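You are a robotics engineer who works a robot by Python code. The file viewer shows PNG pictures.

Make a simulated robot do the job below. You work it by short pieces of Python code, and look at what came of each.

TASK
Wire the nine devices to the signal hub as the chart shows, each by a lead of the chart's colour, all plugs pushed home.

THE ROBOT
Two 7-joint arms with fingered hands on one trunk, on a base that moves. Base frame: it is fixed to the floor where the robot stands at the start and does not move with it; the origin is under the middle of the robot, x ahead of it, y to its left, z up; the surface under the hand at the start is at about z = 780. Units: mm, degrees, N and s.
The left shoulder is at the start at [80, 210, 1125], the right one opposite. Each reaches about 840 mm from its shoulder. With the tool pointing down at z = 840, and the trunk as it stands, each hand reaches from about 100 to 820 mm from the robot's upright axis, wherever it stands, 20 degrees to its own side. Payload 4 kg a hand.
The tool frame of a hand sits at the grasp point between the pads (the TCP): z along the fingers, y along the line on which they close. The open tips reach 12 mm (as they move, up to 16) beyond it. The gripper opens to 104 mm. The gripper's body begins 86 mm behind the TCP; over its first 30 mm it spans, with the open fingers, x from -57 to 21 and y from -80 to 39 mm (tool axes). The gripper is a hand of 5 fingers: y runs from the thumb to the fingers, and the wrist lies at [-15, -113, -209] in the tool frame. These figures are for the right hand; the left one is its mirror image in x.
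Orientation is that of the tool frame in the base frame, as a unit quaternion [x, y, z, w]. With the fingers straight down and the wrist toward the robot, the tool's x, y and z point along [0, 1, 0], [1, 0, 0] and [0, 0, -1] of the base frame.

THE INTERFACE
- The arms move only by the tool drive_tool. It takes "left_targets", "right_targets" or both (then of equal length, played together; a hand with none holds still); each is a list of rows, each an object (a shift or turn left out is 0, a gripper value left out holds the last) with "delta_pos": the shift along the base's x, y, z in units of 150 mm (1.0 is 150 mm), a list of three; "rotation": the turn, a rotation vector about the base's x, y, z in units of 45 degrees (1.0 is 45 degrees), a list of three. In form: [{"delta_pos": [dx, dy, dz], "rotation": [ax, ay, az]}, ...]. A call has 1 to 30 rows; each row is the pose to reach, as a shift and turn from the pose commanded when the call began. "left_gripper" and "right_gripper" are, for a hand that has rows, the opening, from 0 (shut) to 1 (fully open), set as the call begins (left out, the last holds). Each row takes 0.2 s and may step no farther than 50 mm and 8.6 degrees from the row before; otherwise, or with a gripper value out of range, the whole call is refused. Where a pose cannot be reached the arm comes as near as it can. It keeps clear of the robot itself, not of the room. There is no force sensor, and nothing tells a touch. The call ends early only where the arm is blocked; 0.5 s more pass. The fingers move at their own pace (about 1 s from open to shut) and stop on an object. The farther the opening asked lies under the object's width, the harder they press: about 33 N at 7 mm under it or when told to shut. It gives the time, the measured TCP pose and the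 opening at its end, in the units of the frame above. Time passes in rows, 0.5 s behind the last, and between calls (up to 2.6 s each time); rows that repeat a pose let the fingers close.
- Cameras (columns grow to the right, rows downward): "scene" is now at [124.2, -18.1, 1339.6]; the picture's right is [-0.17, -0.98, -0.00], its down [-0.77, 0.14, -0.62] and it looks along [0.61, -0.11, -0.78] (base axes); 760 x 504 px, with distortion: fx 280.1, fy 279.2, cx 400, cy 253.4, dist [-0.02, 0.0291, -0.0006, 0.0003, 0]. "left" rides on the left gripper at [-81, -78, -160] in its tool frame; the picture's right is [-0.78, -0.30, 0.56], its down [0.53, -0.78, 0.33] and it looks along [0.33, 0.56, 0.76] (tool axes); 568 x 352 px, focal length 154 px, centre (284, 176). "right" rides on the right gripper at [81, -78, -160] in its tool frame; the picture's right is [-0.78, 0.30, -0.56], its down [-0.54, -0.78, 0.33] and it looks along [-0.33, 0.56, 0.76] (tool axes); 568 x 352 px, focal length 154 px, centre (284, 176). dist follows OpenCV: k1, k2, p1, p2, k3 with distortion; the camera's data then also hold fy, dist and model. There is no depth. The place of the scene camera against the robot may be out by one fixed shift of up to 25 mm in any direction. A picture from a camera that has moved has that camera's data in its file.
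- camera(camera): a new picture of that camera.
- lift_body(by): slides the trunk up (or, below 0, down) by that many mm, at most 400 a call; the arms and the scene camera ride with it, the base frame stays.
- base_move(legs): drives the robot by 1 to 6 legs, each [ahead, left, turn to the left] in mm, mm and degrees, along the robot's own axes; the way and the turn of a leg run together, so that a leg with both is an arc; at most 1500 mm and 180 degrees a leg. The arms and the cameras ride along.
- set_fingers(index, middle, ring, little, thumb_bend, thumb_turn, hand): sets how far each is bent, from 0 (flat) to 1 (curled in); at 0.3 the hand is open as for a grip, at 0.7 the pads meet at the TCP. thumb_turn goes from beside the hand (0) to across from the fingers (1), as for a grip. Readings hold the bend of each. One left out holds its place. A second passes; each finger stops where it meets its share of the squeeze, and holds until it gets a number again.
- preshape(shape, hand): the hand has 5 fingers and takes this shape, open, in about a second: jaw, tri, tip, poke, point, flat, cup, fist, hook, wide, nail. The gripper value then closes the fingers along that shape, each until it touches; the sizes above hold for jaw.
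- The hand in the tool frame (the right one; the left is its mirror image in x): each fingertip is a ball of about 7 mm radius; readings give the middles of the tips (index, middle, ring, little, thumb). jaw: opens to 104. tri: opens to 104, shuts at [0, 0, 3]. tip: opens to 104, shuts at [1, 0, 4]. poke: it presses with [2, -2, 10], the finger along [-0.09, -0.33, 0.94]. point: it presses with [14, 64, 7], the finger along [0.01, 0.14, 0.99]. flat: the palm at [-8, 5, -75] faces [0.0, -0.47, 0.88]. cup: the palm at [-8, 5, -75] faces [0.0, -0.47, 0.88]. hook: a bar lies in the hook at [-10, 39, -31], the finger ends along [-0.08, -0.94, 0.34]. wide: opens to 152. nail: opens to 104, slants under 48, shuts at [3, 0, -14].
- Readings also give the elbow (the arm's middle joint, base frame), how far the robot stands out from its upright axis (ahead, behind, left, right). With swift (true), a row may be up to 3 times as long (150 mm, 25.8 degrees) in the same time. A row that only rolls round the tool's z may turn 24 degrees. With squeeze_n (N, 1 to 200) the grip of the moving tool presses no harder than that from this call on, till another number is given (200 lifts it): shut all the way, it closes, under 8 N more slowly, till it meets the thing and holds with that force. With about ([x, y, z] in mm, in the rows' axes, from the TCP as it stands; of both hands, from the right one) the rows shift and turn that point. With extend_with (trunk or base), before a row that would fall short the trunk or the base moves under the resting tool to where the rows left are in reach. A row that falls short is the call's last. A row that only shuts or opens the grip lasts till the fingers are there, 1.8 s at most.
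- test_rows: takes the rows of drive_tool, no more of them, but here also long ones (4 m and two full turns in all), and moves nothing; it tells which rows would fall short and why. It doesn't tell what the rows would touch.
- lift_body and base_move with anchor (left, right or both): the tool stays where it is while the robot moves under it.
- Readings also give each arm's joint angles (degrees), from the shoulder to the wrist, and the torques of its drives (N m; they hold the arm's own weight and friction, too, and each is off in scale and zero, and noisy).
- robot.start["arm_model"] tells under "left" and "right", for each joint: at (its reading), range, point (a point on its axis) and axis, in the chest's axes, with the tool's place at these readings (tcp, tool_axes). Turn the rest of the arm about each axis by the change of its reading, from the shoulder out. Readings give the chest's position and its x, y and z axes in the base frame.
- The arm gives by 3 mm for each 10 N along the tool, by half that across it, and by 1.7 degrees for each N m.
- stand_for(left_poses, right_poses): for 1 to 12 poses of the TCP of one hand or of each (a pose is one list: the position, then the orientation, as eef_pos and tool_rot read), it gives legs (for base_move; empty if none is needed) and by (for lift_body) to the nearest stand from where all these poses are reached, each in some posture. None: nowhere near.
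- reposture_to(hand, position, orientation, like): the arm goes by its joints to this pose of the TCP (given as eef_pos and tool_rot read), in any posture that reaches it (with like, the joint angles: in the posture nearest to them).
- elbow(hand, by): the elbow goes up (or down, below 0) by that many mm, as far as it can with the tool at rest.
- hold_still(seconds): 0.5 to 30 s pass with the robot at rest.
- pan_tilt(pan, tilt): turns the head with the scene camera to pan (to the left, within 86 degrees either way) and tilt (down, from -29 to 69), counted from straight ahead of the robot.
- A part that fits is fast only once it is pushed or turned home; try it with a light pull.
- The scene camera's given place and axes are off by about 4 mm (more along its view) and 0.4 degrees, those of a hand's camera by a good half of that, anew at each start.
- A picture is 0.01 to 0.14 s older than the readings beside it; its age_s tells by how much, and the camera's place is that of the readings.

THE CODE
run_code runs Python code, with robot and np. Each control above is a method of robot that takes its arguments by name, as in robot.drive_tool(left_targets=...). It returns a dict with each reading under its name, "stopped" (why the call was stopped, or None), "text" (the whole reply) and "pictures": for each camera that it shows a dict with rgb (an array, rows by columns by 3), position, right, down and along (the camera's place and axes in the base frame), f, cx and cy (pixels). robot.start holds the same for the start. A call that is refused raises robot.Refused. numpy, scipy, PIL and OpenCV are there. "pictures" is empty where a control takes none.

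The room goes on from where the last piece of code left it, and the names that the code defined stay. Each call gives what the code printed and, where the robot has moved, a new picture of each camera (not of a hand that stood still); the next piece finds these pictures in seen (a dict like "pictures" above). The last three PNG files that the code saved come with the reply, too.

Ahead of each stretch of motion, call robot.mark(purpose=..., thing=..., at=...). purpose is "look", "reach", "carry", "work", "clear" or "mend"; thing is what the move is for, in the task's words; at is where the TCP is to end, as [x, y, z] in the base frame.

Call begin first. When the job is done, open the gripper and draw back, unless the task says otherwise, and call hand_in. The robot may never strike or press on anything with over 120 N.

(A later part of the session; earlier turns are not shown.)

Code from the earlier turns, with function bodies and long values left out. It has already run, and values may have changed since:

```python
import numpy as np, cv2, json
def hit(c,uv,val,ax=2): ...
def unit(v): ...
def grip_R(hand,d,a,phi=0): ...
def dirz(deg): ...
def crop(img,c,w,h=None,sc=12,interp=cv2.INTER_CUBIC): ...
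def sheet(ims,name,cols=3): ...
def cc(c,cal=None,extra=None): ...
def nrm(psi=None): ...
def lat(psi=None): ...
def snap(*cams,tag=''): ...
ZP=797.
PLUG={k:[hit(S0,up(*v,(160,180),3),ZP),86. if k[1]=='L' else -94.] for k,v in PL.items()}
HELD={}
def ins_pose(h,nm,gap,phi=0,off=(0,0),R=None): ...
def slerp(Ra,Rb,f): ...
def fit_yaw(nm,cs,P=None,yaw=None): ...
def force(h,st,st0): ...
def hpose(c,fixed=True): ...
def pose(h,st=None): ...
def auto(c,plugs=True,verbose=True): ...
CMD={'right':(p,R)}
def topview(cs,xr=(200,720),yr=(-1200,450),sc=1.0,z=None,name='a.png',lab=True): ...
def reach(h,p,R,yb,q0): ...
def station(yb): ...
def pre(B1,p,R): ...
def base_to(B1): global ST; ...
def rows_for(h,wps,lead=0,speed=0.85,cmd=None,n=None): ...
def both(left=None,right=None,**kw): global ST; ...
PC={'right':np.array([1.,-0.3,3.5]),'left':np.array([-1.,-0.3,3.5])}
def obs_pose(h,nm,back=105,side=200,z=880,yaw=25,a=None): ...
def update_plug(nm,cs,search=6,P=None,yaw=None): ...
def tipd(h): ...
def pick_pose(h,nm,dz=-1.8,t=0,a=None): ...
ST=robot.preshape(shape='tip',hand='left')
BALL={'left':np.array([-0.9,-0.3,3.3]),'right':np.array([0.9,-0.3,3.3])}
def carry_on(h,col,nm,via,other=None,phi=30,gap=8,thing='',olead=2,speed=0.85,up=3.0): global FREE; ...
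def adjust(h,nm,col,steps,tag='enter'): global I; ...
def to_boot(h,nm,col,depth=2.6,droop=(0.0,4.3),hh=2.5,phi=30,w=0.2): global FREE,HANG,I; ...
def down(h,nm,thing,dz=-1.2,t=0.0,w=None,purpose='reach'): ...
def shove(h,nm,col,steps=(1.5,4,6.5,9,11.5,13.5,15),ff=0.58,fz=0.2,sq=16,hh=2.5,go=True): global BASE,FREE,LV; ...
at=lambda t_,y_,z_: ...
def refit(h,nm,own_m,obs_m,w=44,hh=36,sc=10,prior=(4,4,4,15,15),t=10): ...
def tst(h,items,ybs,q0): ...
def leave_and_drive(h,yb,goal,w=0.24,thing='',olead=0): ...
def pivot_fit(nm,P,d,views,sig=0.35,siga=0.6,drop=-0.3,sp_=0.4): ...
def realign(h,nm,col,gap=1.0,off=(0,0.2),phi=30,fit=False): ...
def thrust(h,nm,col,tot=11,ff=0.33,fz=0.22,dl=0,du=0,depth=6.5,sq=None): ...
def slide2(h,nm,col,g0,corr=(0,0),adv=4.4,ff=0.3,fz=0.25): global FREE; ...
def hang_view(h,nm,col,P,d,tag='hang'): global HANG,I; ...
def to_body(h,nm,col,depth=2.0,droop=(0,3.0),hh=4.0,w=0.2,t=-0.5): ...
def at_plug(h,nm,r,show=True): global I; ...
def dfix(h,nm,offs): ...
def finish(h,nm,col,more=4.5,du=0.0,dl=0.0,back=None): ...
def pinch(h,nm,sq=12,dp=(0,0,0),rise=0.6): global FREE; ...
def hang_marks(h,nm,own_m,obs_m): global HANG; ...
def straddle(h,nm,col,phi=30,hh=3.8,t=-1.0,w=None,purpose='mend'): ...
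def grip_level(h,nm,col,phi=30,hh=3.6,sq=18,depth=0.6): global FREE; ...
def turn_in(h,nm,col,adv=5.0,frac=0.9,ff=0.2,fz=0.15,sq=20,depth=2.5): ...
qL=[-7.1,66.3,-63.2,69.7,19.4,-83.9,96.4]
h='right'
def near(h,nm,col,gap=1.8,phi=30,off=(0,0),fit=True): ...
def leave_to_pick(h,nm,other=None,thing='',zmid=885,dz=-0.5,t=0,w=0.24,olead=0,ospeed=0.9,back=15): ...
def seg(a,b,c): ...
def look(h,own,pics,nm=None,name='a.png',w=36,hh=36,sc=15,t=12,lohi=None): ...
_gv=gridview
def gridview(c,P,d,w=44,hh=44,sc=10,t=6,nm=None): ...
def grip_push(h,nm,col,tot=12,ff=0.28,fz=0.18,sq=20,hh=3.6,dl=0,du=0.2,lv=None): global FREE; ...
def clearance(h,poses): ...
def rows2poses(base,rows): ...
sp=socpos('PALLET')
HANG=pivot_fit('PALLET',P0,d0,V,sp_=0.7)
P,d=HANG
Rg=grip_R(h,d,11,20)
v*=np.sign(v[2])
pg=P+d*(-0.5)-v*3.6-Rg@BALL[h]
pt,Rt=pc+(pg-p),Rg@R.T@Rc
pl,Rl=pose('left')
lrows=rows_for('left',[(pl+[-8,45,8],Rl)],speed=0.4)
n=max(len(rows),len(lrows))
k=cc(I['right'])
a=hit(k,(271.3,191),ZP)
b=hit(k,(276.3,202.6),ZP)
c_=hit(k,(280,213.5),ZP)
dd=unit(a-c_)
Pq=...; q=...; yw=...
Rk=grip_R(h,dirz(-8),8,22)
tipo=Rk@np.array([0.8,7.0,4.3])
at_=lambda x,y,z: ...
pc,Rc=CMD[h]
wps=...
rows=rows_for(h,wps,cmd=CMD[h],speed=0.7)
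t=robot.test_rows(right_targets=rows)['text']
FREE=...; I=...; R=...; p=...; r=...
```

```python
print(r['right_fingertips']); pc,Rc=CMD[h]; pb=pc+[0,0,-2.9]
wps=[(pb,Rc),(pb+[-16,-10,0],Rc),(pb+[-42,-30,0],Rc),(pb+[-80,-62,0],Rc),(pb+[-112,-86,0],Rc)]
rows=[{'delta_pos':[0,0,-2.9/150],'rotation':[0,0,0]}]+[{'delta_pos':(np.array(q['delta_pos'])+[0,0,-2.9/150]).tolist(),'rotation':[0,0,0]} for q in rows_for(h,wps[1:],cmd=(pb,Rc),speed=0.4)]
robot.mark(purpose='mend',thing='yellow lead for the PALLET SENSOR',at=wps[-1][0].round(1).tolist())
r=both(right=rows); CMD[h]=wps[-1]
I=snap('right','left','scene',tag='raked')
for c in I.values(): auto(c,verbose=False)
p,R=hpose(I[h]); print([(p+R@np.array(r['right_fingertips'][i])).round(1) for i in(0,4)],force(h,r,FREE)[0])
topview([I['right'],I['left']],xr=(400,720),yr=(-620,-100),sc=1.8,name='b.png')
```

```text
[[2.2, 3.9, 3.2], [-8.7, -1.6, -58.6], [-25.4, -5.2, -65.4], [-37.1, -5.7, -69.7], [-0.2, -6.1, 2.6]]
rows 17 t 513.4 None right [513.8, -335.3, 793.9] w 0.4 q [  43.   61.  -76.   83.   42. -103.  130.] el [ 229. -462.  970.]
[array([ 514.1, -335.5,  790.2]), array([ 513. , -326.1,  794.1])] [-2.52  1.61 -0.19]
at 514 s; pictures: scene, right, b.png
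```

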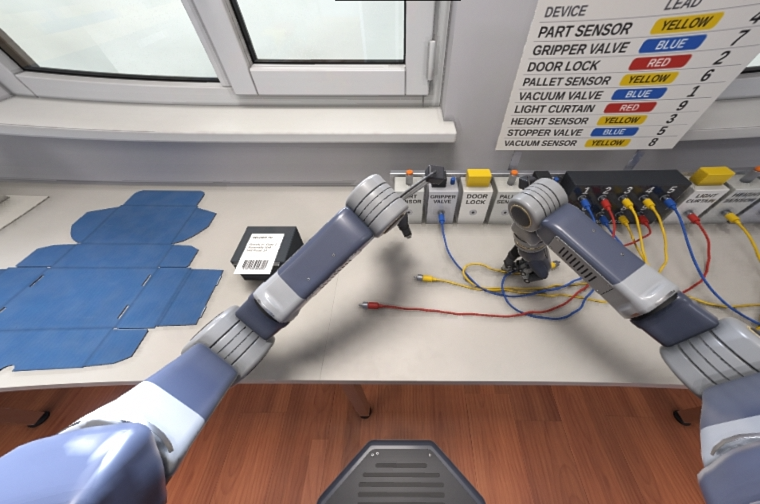

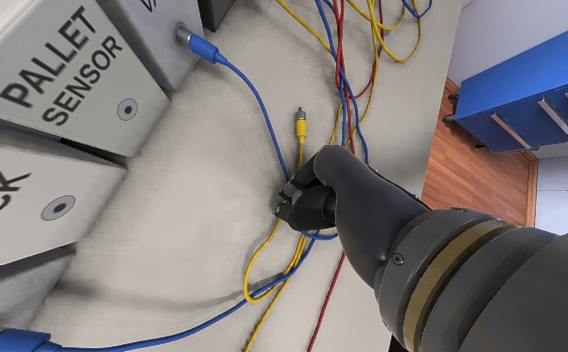

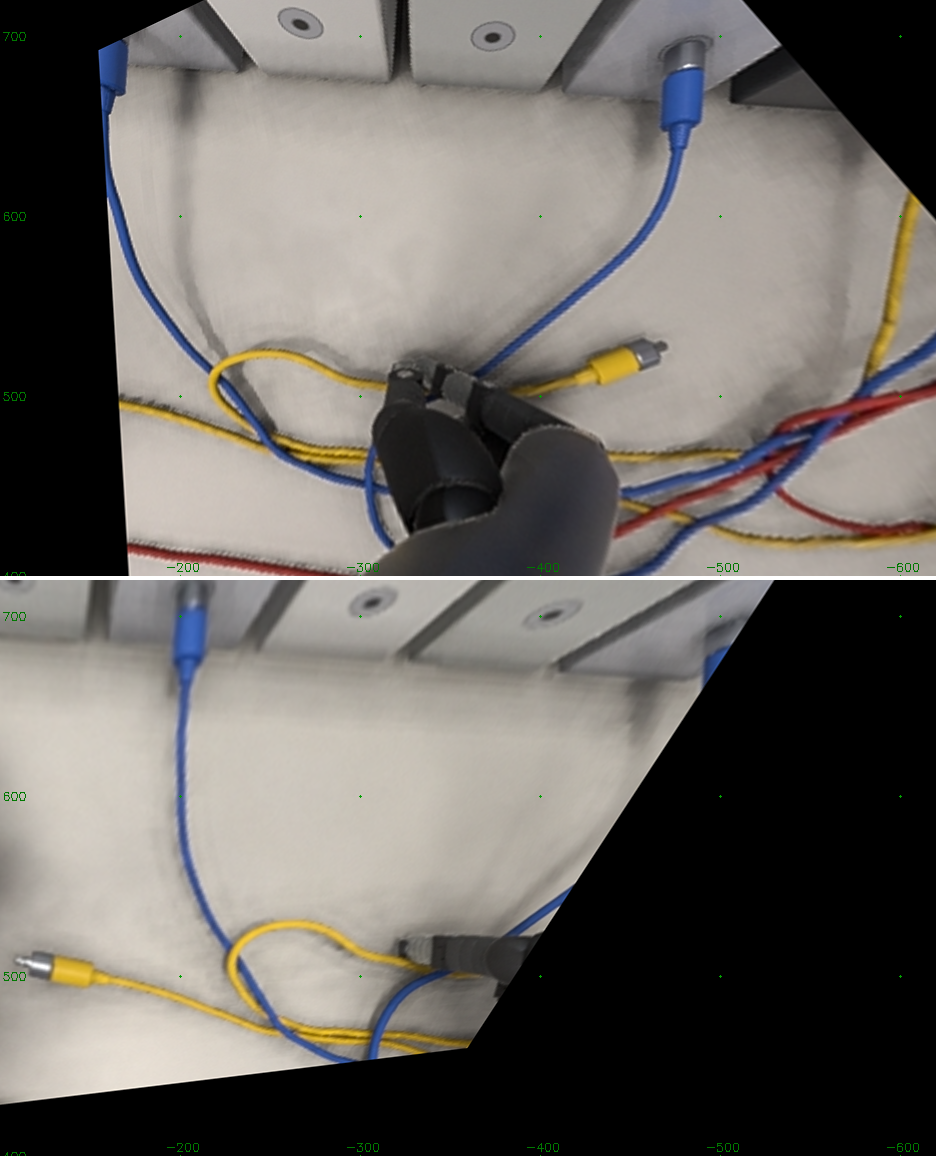

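```python
update_plug('3L',[I['right']],search=8,P=(515,-441),yaw=-68)
P,yw=PLUG['3L']; q0=ST['right_joint angles']; qlow=[16,52,-10,55,-9,-87,92]
for y_ in(-68,-60,-52,-45):
    Rg=grip_R('right',dirz(y_),23,1); pg=P-Rg@PC['right']
    for q_ in(q0,qlow):
        q,e,el=reach('right',pg,Rg,-46,q_); print(y_,q.round(0),round(e,1),el.round(0),'wrist',(pg+Rg@[-15,-113,-209]).round(0))
    CMD[h]=pose(h); print(robot.test_rows(right_targets=rows_for(h,[(CMD[h][0]+[0,0,45],CMD[h][1]),(pg+[0,0,50],Rg),(pg,Rg)]))['text'][:230])
Rg=grip_R('left',dirz(yw),23,1); pg=P-Rg@PC['left']; HL=(np.array([-1.,1,4]),unit(np.array([-.92,0,.39]))); HELD['left']=HL
tst('left',[('3L',(pg,Rg)),('PALLET',ins_pose('left','PALLET',-9,25))],[-46,-150,-200,-250,-300,-350],qL)
```

```text
3L [ 517.38 -438.43  789.29] -70.0 q 0.066 moved [-140.54  -90.14]
-68 [  20.   70.  -77.   35.   42. -114.  171.] 17.6 [ 311. -390. 1018.] wrist [ 582. -307.  981.]
-68 [  -5.   53.   16.   44.  -52. -114.  145.] 0.0 [ 292. -250.  931.] wrist [ 582. -307.  981.]
every row is in reach
right fingertips at the last pose, as now bent (base frame): [[516.0, -443.0, 789.0], [508.0, -409.0, 843.0], [503.0, -392.0, 843.0], [499.0, -380.0, 842.0], [525.0, -437.0, 789.0]]
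-60 [  27.   68.  -82.   49.   41. -114.  171.] 9.1 [ 292. -418. 1014.] wrist [ 563. -299.  981.]
-60 [  -2.   48.    6.   52.  -46. -114.  139.] 0.0 [ 273. -263.  911.] wrist [ 563. -299.  981.]
every row is in reach
right fingertips at the last pose, as now bent (base frame): [[517.0, -443.0, 789.0], [504.0, -411.0, 843.0], [497.0, -395.0, 843.0], [491.0, -383.0, 842.0], [524.0, -436.0, 789.0]]
-52 [  31.   67.  -84.   59.   38. -114.  169.] 0.0 [ 278. -432. 1008.] wrist [ 543. -294.  981.]
-52 [   3.   44.   -6.   59.  -38. -114.  134.] 0.0 [ 255. -285.  896.] wrist [ 543. -294.  981.]
every row is in reach
right fingertips at the last pose, as now bent (base frame): [[517.0, -444.0, 789.0], [500.0, -413.0, 843.0], [490.0, -398.0, 843.0], [483.0, -388.0, 842.0], [524.0, -436.0, 789.0]]
-45 [  34.   63.  -81.   64.   30. -114.  162.] 0.0 [ 263. -437.  989.] wrist [ 526. -292.  981.]
-45 [   8.   41.  -15.   64.  -33. -113.  130.] 0.0 [ 240. -303.  887.] wrist [ 526. -292.  981.]
every row is in reach
right fingertips at the last pose, as now bent (base frame): [[518.0, -444.0, 789.0], [497.0, -416.0, 843.0], [486.0, -402.0, 843.0], [477.0, -393.0, 842.0], [523.0, -435.0, 789.0]]
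left 3L [ 516. -436.  792.] -46:25.5 -150:0.0 -200:0.0 -250:0.0 -300:0.0 -350:0.0
left PALLET [ 649. -363.  830.] -46:79.4 -150:30.9 -200:10.4 -250:0.0 -300:0.0 -350:0.0
at 514 s; pictures: scene
```

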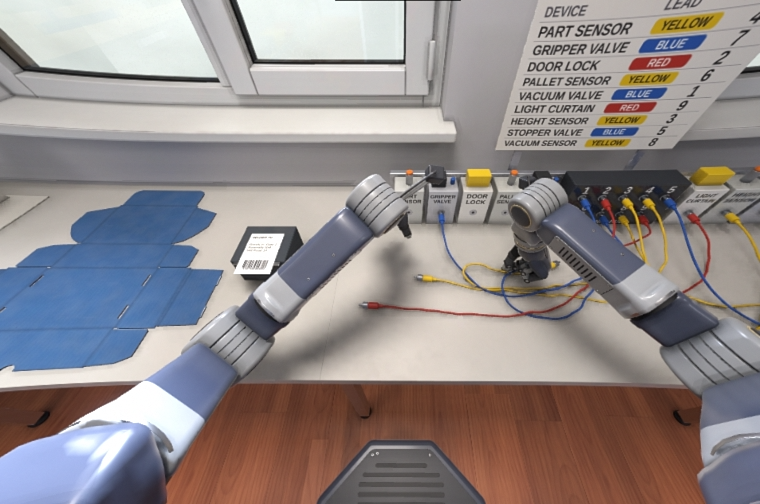

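```python
Y3=PLUG['3L'][1]; PLUG['3L'][1]=-65.0; pg,Rg=pick_pose(h,'3L',-0.3,0.5); PLUG['3L'][1]=Y3; pc,Rc=CMD[h]=pose(h)
wps=[(pc+[3,2,22],slerp(Rc,Rg,.1)),((pc+pg)/2+[0,0,52],slerp(Rc,Rg,.6)),(pg+[0,0,42],Rg)]
rows=rows_for(h,wps,speed=0.9); t=robot.test_rows(right_targets=rows)['text']; print(len(rows),t[:80])
if t.startswith('every row'):
    robot.mark(purpose='mend',thing='yellow lead for the PALLET SENSOR',at=pg.round(1).tolist())
    r=both(right=rows,right_gripper=0.24); CMD[h]=pose(h)
    I=snap('right','left','scene',tag='over 3L')
    for c in I.values(): auto(c,verbose=False)
    update_plug('3L',[I['right']],search=8); P,yw=PLUG['3L']
    sheet([_gv(I[c],P,dirz(yw),sc=8,hh=56,w=64,t=0)[1] for c in('right','left')],'a.png',2)
```

```text
12 every row is in reach
right fingertips at the last pose, as now bent (base frame
rows 12 t 519.1 None right [518.3, -438.4, 833.5] w 25.3 q [ -16.   59.   42.   52.  -78. -109.  132.] el [ 300. -197.  954.]
3L [ 525.4  -415.74  789.29] -70.4 q 0.054 moved [ 8.02 22.69]
at 519 s; pictures: scene, right, a.png
```

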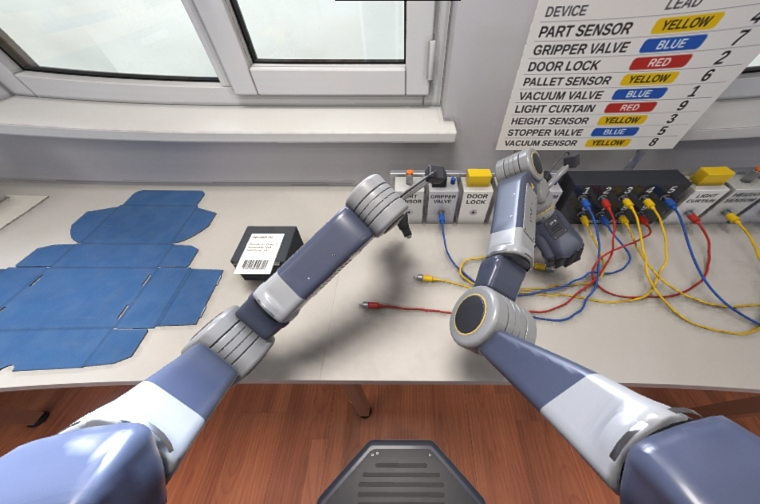

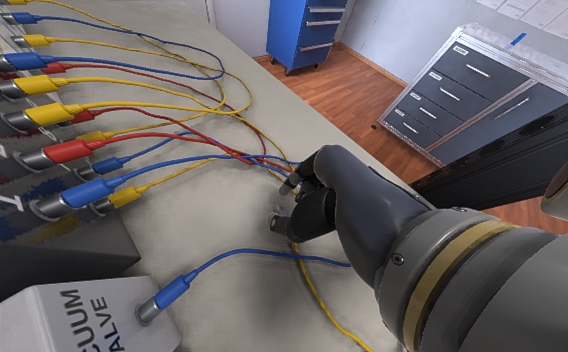

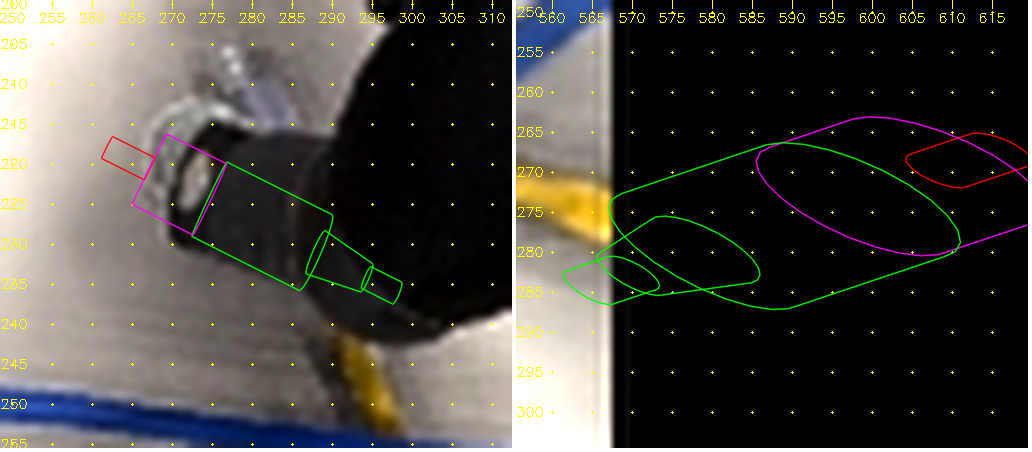

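```python
k=cc(I['right']); a=hit(k,(276.8,205.5),ZP); b=hit(k,(281.5,213.5),ZP); c_=hit(k,(292.8,243),ZP-2); e_=hit(k,(297,252),ZP-3); print(a,b,c_,e_)
ims=[crop(I['scene']['rgb'],(535,262),90,60,9)[0]]; sheet(ims,'a.png',1)
topview([I['right'],I['left']],xr=(400,720),yr=(-620,-100),sc=1.8,name='b.png')
```

```text
[ 506.68 -443.16  789.29] [ 510.35 -429.64  789.29] [ 528.19 -390.19  787.29] [ 532.31 -378.38  786.29]
at 519 s; pictures: a.png, b.png
```

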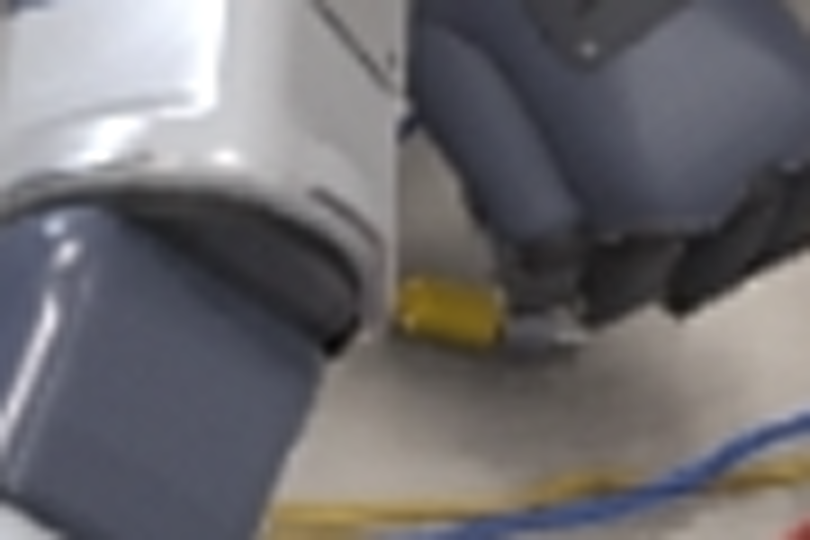

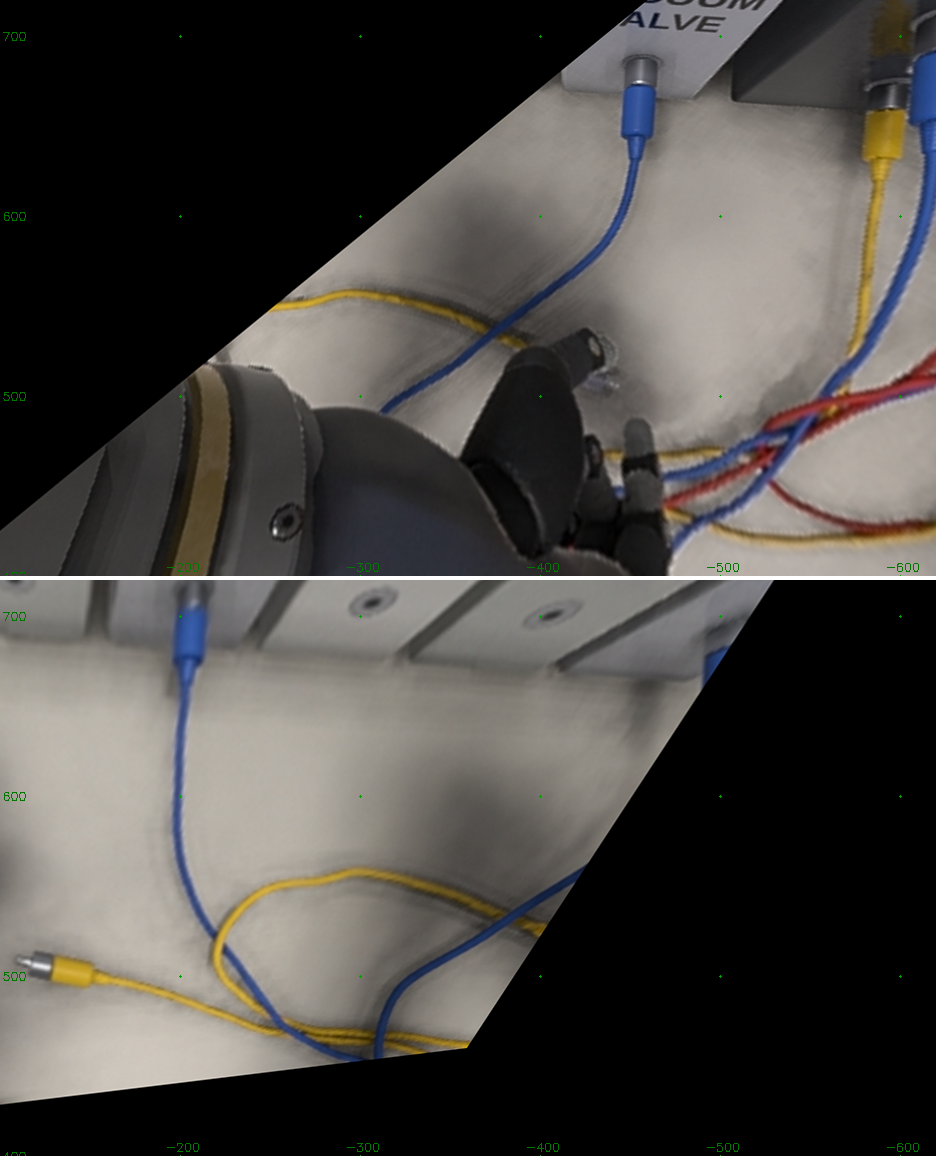

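```python
update_plug('3L',[I['scene']],search=4,P=(517,-413),yaw=-110)
P,yw=PLUG['3L']; dd=unit((a-c_)*[1,1,0]); print('from own marks',a-dd*30,np.degrees(np.arctan2(dd[1],dd[0])))
PLUG['3L']=[np.array([(P[0]+518)/2,(P[1]-415)/2,ZP]),-110.0]; pg,Rg=pick_pose('left','3L',-0.5)
B1=station(-290); po=obs_pose('right','PALLET',105,240,928,25); pl,Rl=pre(B1,pg+[0,0,100],Rg); pr,Rr=pre(B1,*po); pc,Rc=pose('right')
rr=rows_for('right',[(pc+[0,0,45],slerp(Rc,Rr,.12)),((pc+pr)/2+[-10,-10,40],slerp(Rc,Rr,.55)),(pr,Rr)],speed=0.95); lr=rows_for('left',[(pl,Rl)],lead=6,n=len(rr)-6)
t=robot.test_rows(right_targets=rr,left_targets=lr)['text']; print(len(rr),t[:300])
if t.startswith('every row'):
    robot.mark(purpose='mend',thing='yellow lead for the PALLET SENSOR',at=pg.round(1).tolist()); both(right=rr,left=lr,left_gripper=0.23); base_to(B1)
    I=snap('scene','left','right',tag='at -290')
    for c in I.values(): auto(c)
    topview([I['scene'],I['right']],xr=(380,720),yr=(-700,-100),sc=1.6,name='b.png')
```

```text
3L [ 518.23 -414.33  789.29] -114.0 q 0.111 moved [-7.17  1.41]
from own marks [ 517.97 -415.37  789.29] -112.0992025277816
20 every row is in reach
left fingertips at the last pose, as now bent (base frame): [[557.0, -174.0, 889.0], [545.0, -141.0, 933.0], [548.0, -121.0, 935.0], [550.0, -109.0, 936.0], [519.0, -159.0, 890.0]]
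right fingertips at the last pose, as now bent (base frame): [[592.0, -362.0, 925.0], [558.0, -37
rows 20 t 523.6 None left [539.4, -166.3, 893.0] w 25.5 q [  7.  55. -50.  83.  39. -75.  43.] el [325. 185. 938.] right [573.5, -354.1, 928.2] w 25.3 q [-12.  50.  39.  93. -10. -95.   2.] el [ 279. -217.  918.]
base [-23.5, -295.7, -4.0] None t 525.8 L [520.1, -414.0, 893.6] R [554.4, -604.8, 927.9]
locate 491 scene pts 0 edges 83 fix [-0.02  0.21  0.23  0.04  0.02 -0.03] sd [1.   0.99 0.82] rms 0.25
locate 492 left pts 0 edges 115 fix [-1.01  1.87  0.77  0.12  0.04  0.01] sd [0.66 0.73 0.82] rms 0.21
locate 493 right pts 1 edges 216 fix [-0.57  0.98  0.37  0.05  0.09 -0.05] sd [0.48 0.6  0.44] rms 0.25
at 526 s; pictures: scene, right, left, b.png
```

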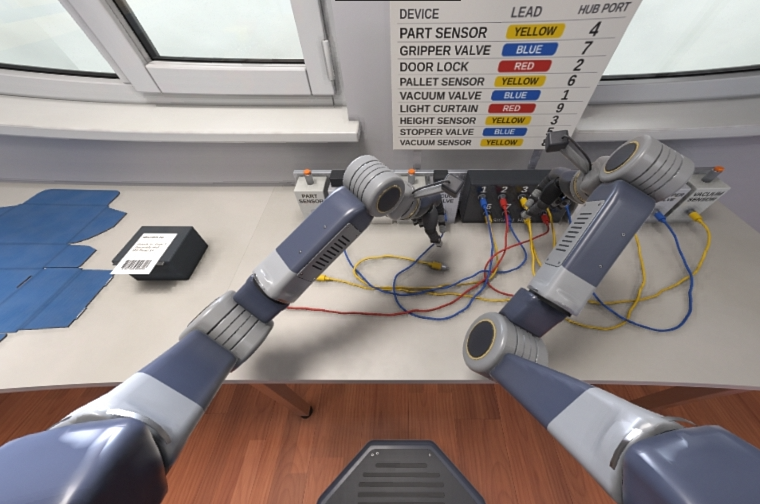

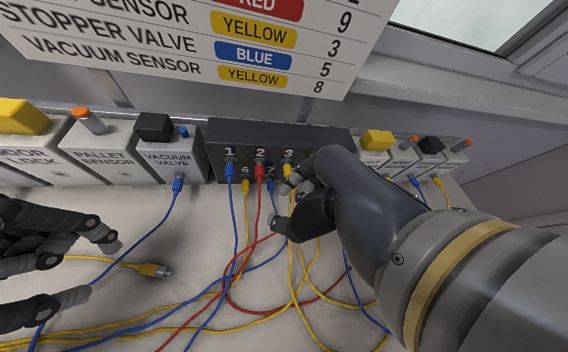

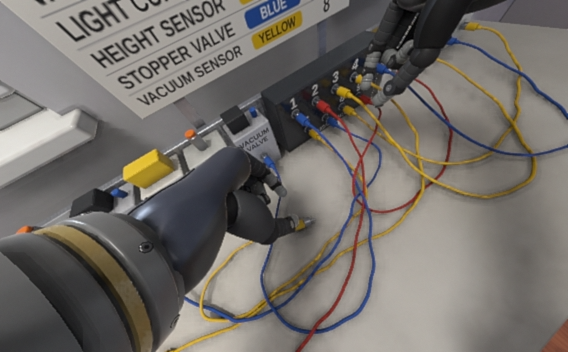

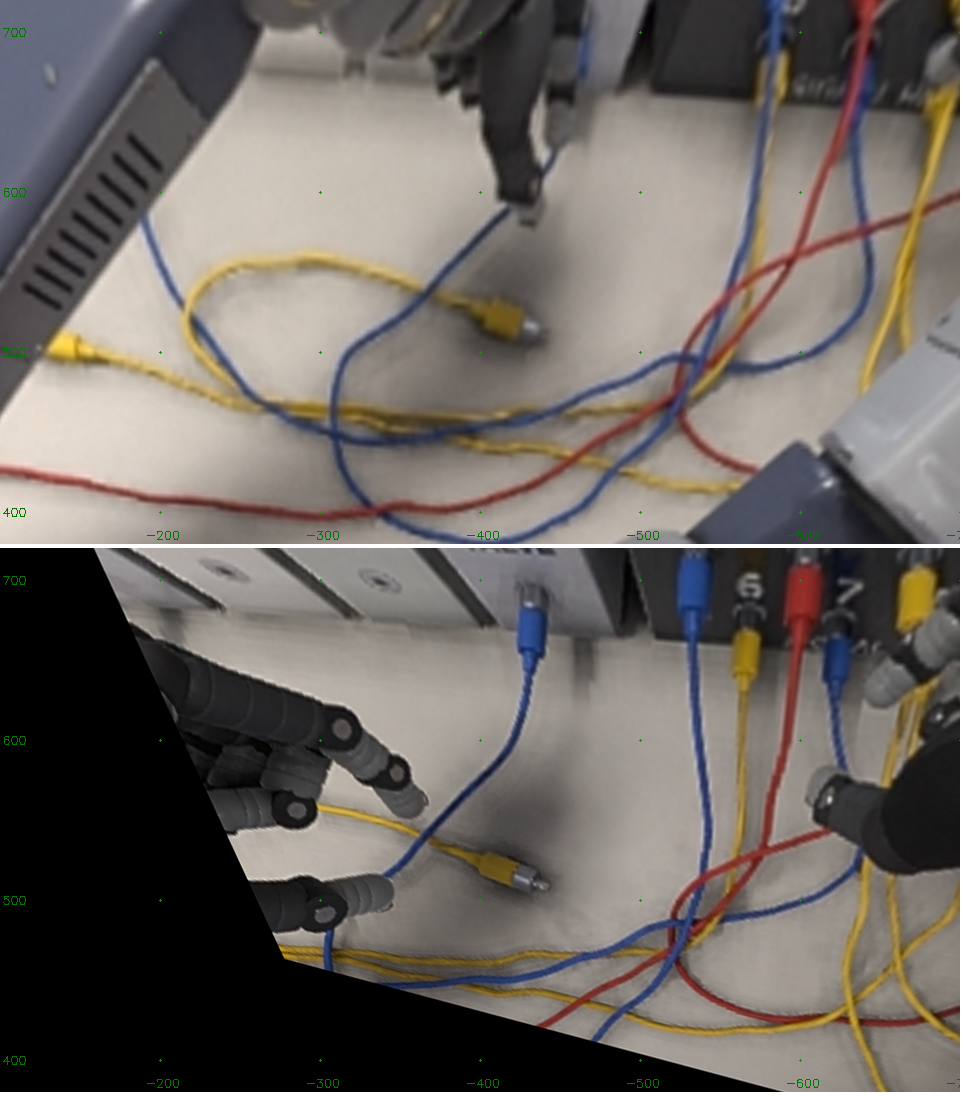

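```python
update_plug('3L',[I['right'],I['scene']],search=5); h='left'
down(h,'3L','yellow lead for the PALLET SENSOR',dz=-0.6,t=0.5,purpose='mend'); CMD[h]=pose(h)
```

```text
3L [ 519.21 -413.49  789.29] -111.7 q 0.124 moved [1.09 1.17]
rows 11 t 529.1 None left [519.7, -413.8, 792.0] w 27.6 q [  8.  44. -54.  76.  36. -61.  36.] el [271. -59. 899.]
pinch-plug along,side,up [ 1.14 -0.63  0.08] tips [-0.1, 19.0, 4.2] [-0.4, -20.2, 2.0]
seen: [-0.58 -0.96  0.01] yaw 0.5 fix [ 0.95  0.23 -1.34]
at 529 s; pictures: scene, left, a.png
```

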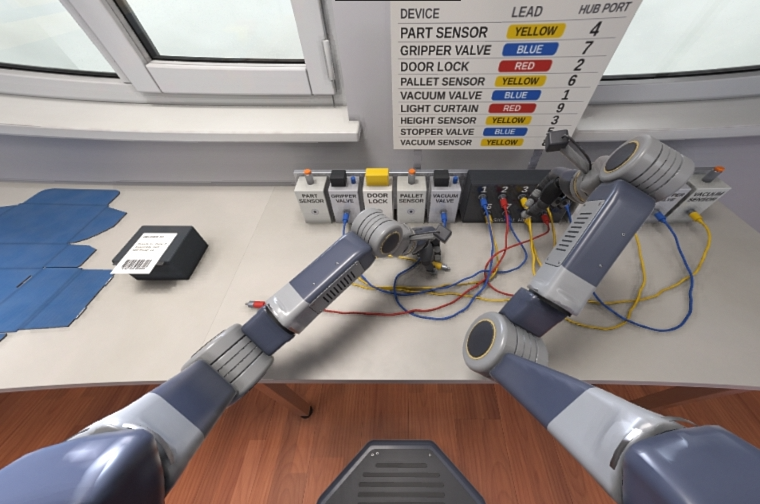

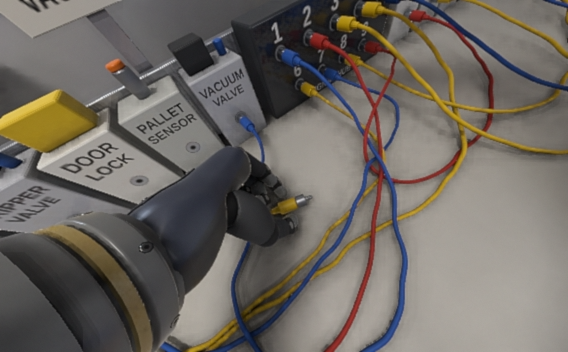

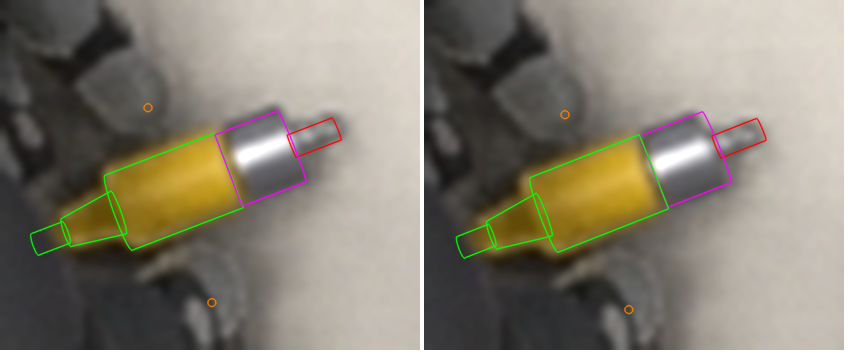

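```python
pinch(h,'3L',dp=(0.3,1.6,0.0),rise=0.6)
```

```text
left t 530.4 None w 6.3 tips [-0.5, 11.3, 5.0] [0.0, -13.1, 2.2] F [ 0.46  0.53 -2.  ]
tip distance 24.4 ball heights [-0.5, 2.3]
HELD [0.38 0.4  4.38]
at 530 s; pictures: scene, left
```

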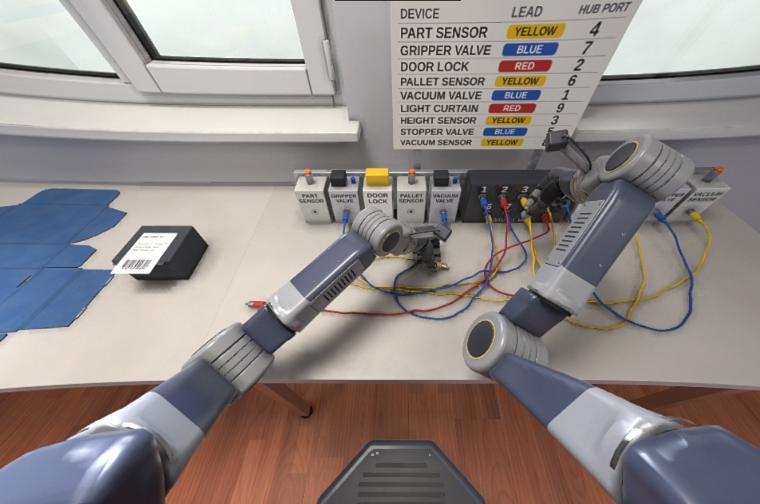

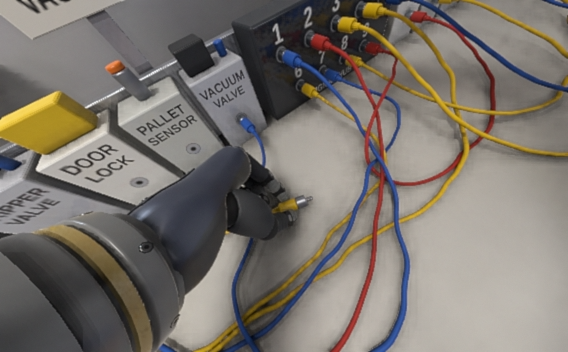

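```python
p0,R0_=CMD[h]; Rp=grip_R(h,dirz(-98),23,1)
lr=rows_for(h,[(p0+[0,-1,14],R0_),(np.array([512,-442,832.]),slerp(R0_,Rp,.3)),(np.array([490,-512,864.]),slerp(R0_,Rp,.8)),(np.array([470,-578,880.]),Rp)],cmd=CMD[h],speed=0.55)
pr,Rr=pose('right'); OBSR=(pr.copy(),Rr.copy()); rr=rows_for('right',[(pr+[-15,-215,15],Rr)],n=len(lr)-2); rr+= [rr[-1]]*2
t=robot.test_rows(right_targets=rr,left_targets=lr)['text']; print(len(lr),t[:200])
if t.startswith('every row'):
    robot.mark(purpose='mend',thing='slack in the yellow lead for the PALLET SENSOR',at=[470,-578,880]); FREE=ST; r=both(left=lr,right=rr); CMD[h]=pose(h)
    print(tipd(h),force(h,r,FREE)[0]); I=snap('scene','left','right',tag='slack 3')
    for c in I.values(): auto(c,verbose=False)
    topview([I['scene'],I['right']],xr=(350,720),yr=(-700,-100),sc=1.6,name='b.png')
```

```text
15 every row is in reach
left fingertips at the last pose, as now bent (base frame): [[484.0, -583.0, 876.0], [475.0, -552.0, 924.0], [473.0, -532.0, 925.0], [474.0, -520.0, 927.0], [460.0, -578.0, 877.0
rows 15 t 534.3 None left [474.6, -579.5, 880.4] w 3.2 q [-23.  62. -51.  64.  20. -73.  73.] el [ 310. -190.  970.] right [539.9, -817.3, 942.8] w 25.3 q [ 19.  66.  41.  65.  -5. -94. -18.] el [ 295. -599.  984.]
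23.6 [0.9  0.67 2.89]
at 534 s; pictures: scene, right, left, b.png
```

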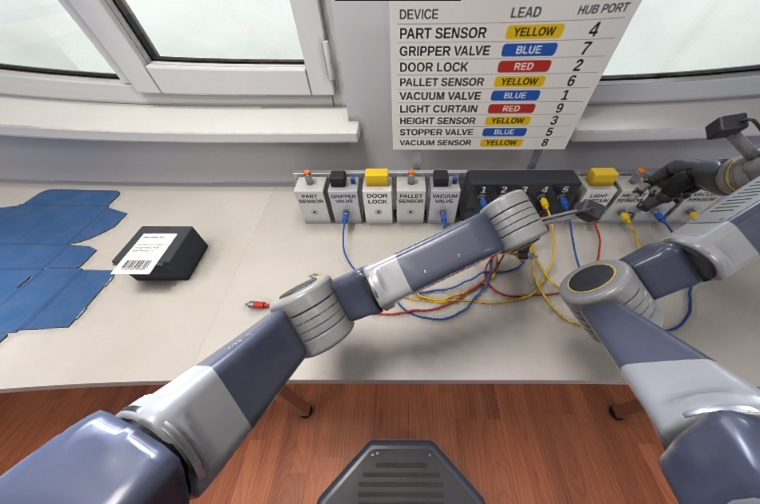

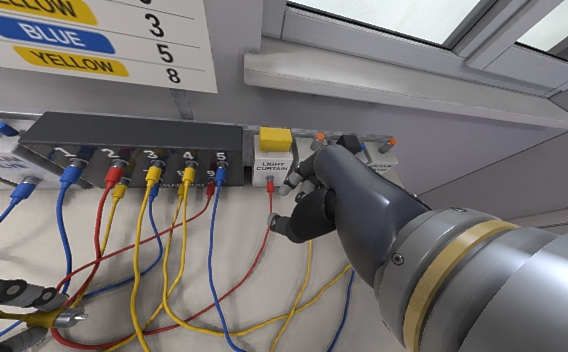

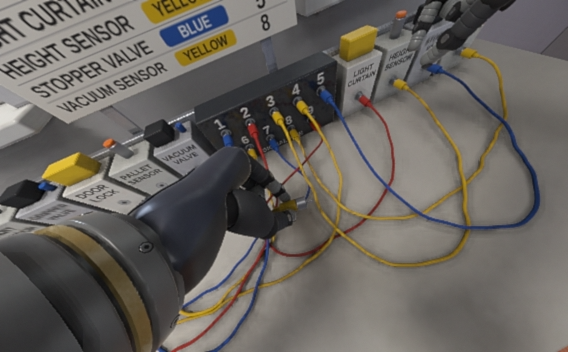

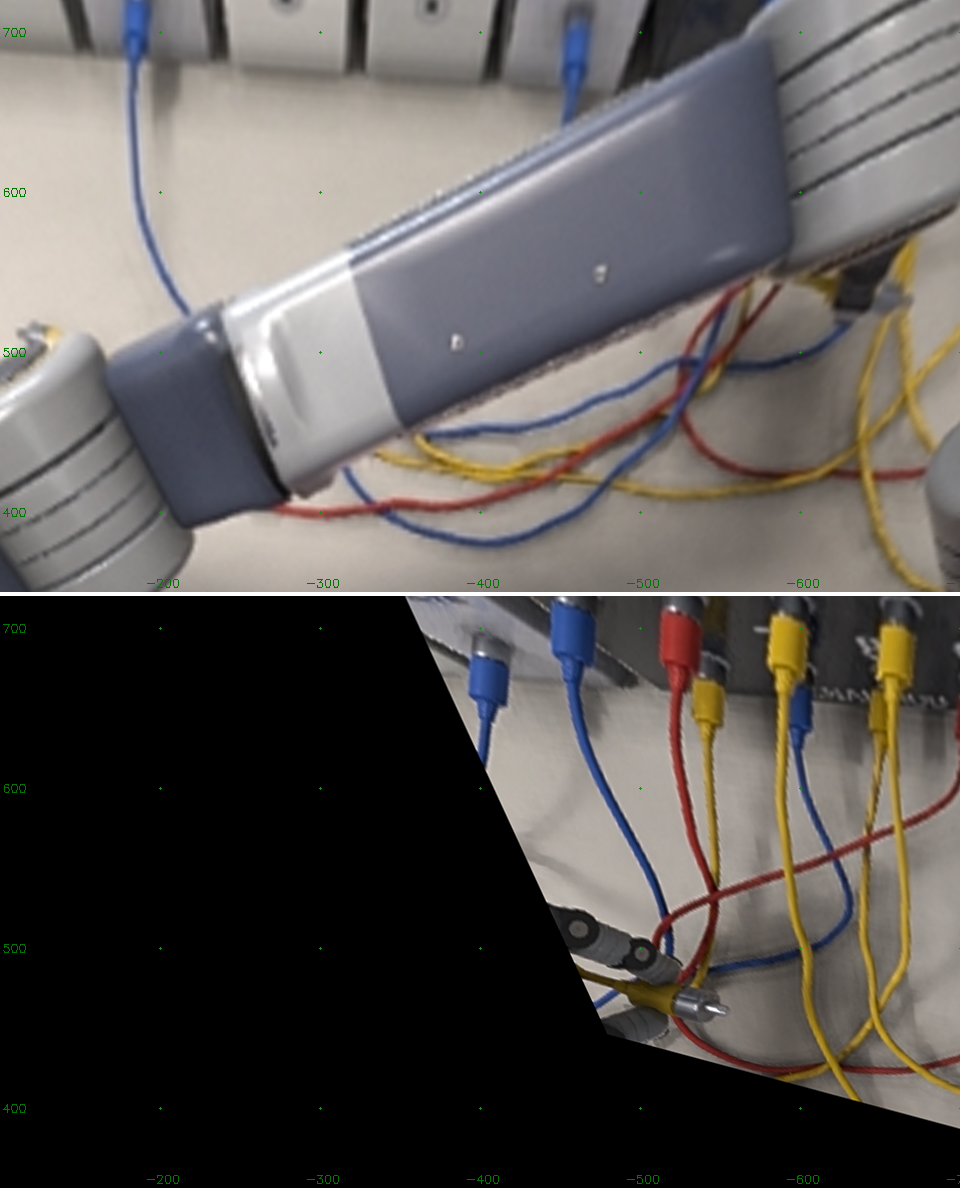

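```python
import inspect
print(pose('left'), pose('right'), OBSR)
```

```text
(array([ 472.1 , -577.99,  878.62]), array([[ 0.13,  0.99, -0.07],
       [ 0.91, -0.15, -0.38],
       [-0.39, -0.01, -0.92]])) (array([ 537.27, -816.89,  941.5 ]), array([[ 0.45,  0.87,  0.18],
       [ 0.81, -0.48,  0.34],
       [ 0.38, -0.01, -0.92]])) (array([ 554.4, -603.6,  929.7]), array([[ 0.45,  0.88,  0.18],
       [ 0.81, -0.48,  0.34],
       [ 0.38, -0.  , -0.92]]))
at 534 s; pictures: none, as the robot has not moved
```

```python
I=snap('scene','left','right',tag='ctx')
from PIL import Image
im=Image.fromarray(I['scene']['rgb']).resize((1520,1008),Image.BICUBIC); im.save('s.png')
sheet([cv2.resize(I['left']['rgb'],None,fx=2,fy=2,interpolation=cv2.INTER_CUBIC),cv2.resize(I['right']['rgb'],None,fx=2,fy=2,interpolation=cv2.INTER_CUBIC)],'b.png',1)
topview([I['scene']],xr=(250,720),yr=(-850,150),sc=1.5)
print(CMD['left'], HELD['left'], tipd('left'))
```

```text
(array([ 474.6, -579.5,  880.4]), array([[ 0.13,  0.99, -0.06],
       [ 0.91, -0.14, -0.38],
       [-0.39, -0.01, -0.92]])) (array([0.38, 0.4 , 4.38]), array([-0.92, -0.  ,  0.39])) 23.6
at 534 s; pictures: s.png, b.png, a.png
```

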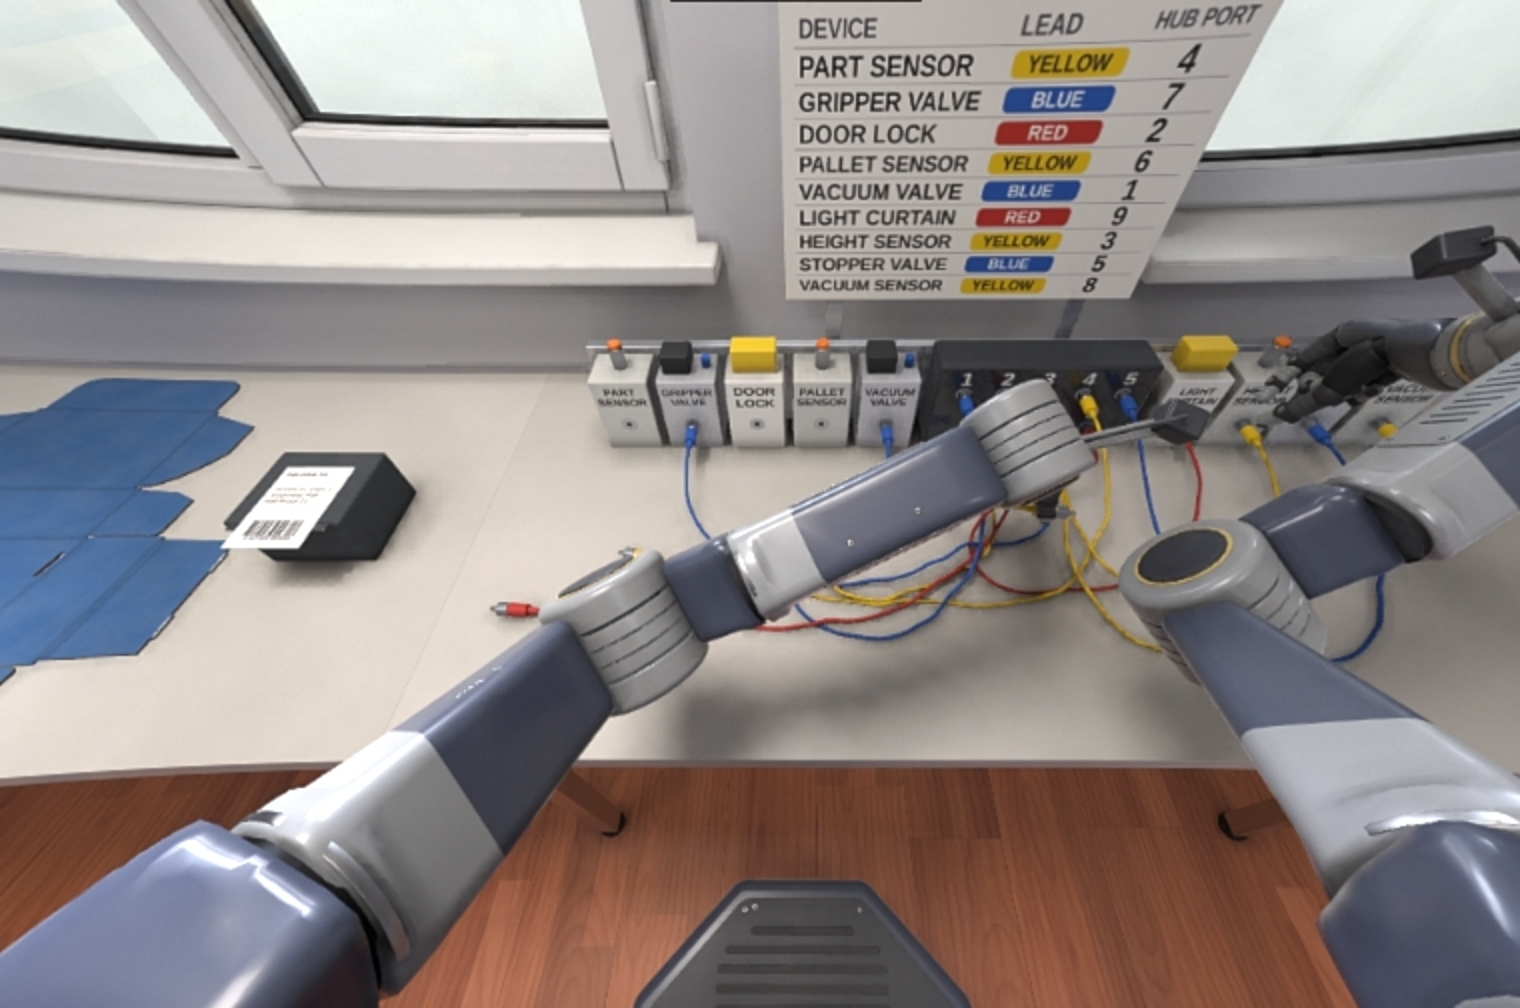

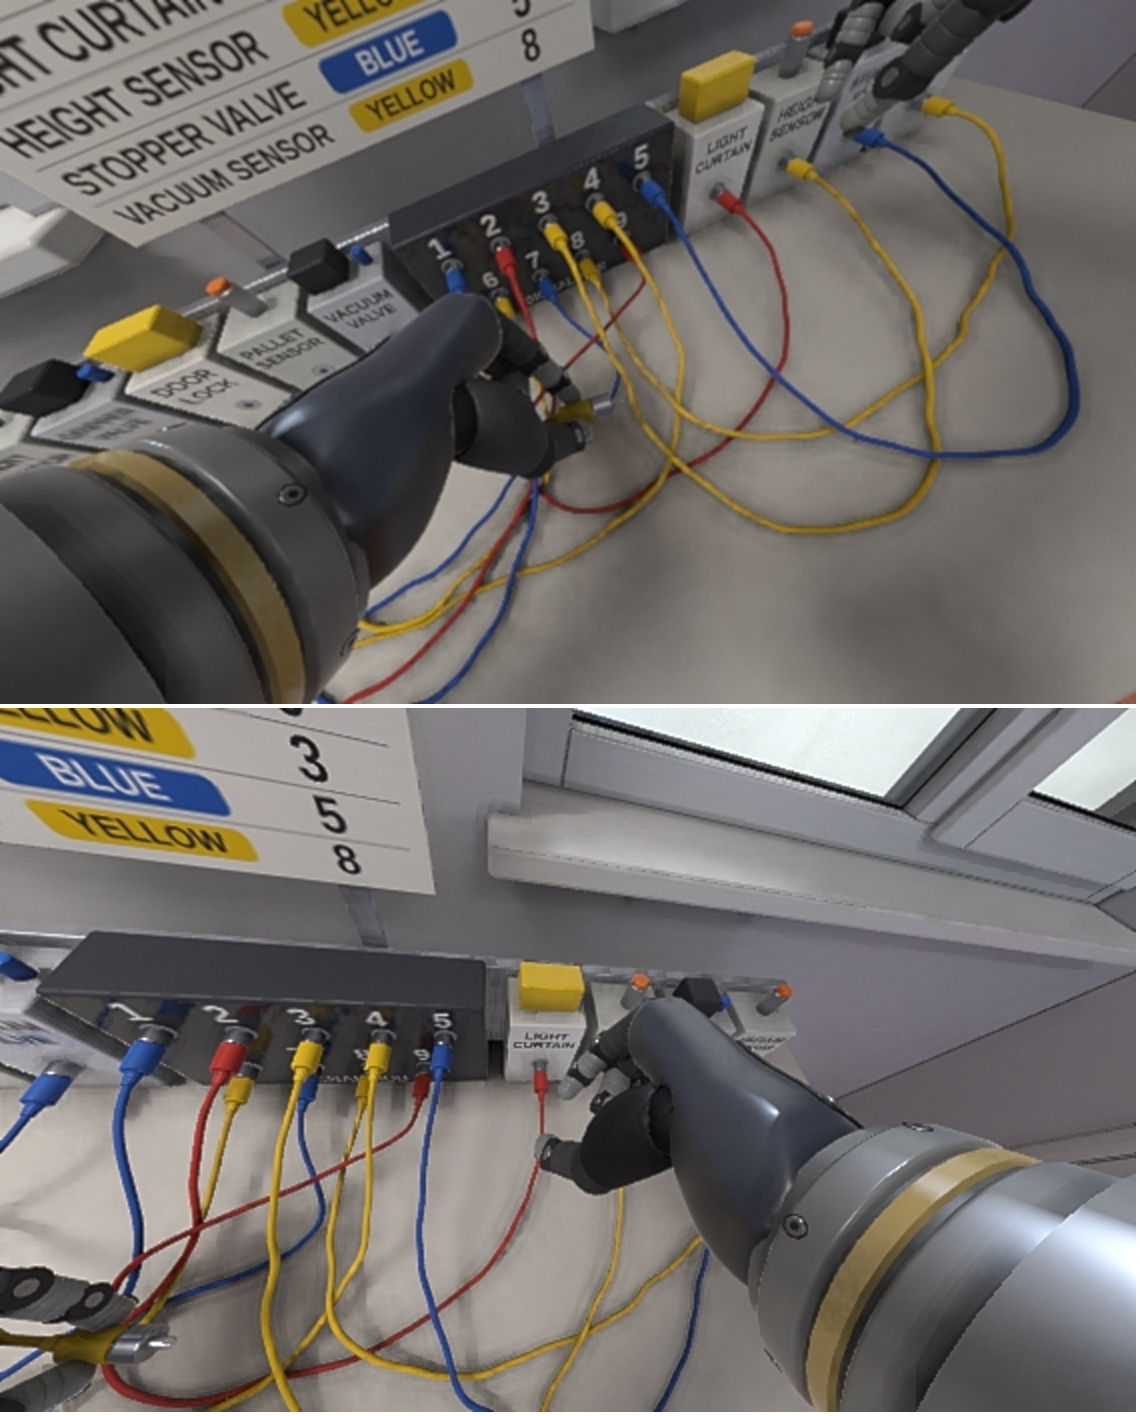

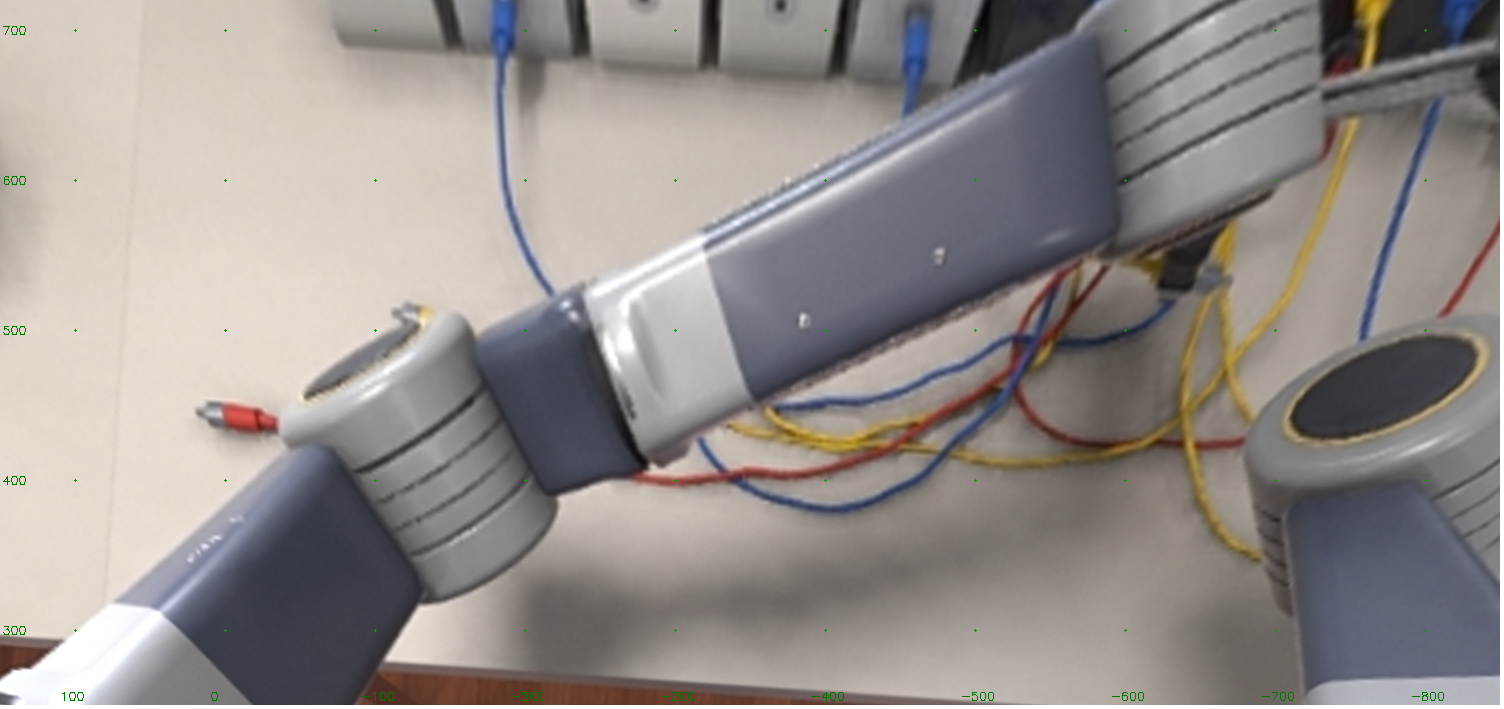

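```python
h='left'
carry_on(h,'y','PALLET',via=[((500,-500,892),.35),((545,-415,878),.8),((585,-368,845),1.0)],other=[OBSR],olead=5,phi=28,gap=9,up=0.7,thing='yellow lead from port 6 to PALLET SENSOR')
```

```text
rows 20 t 538.7 None left [631.3, -360.5, 833.0] w 2.2 q [-17.  63. -28.  44.   5. -93. 136.] el [ 318. -173.  972.] right [555.5, -602.5, 931.2] w 25.3 q [-12.  50.  38.  93. -10. -95.   3.] el [ 258. -464.  918.]
fix [ 1.46 -0.38 -0.56] [0.12 0.01 1.41] tips [-1.1, 9.9, 4.7] [0.1, -12.8, 4.4] w 2.2
dx [ 1.29 -0.38  0.07 -2.59  0.42] P [-0.83  0.02  4.81] d [-92.17  -4.53  38.53] tip [-29.4   -1.39  16.76] score 12.6
PALLET tip along,left,up [-6.93 -2.    2.79] yaw -2.1 pitch 1.7
at 539 s; pictures: scene, right, left, a.png
```

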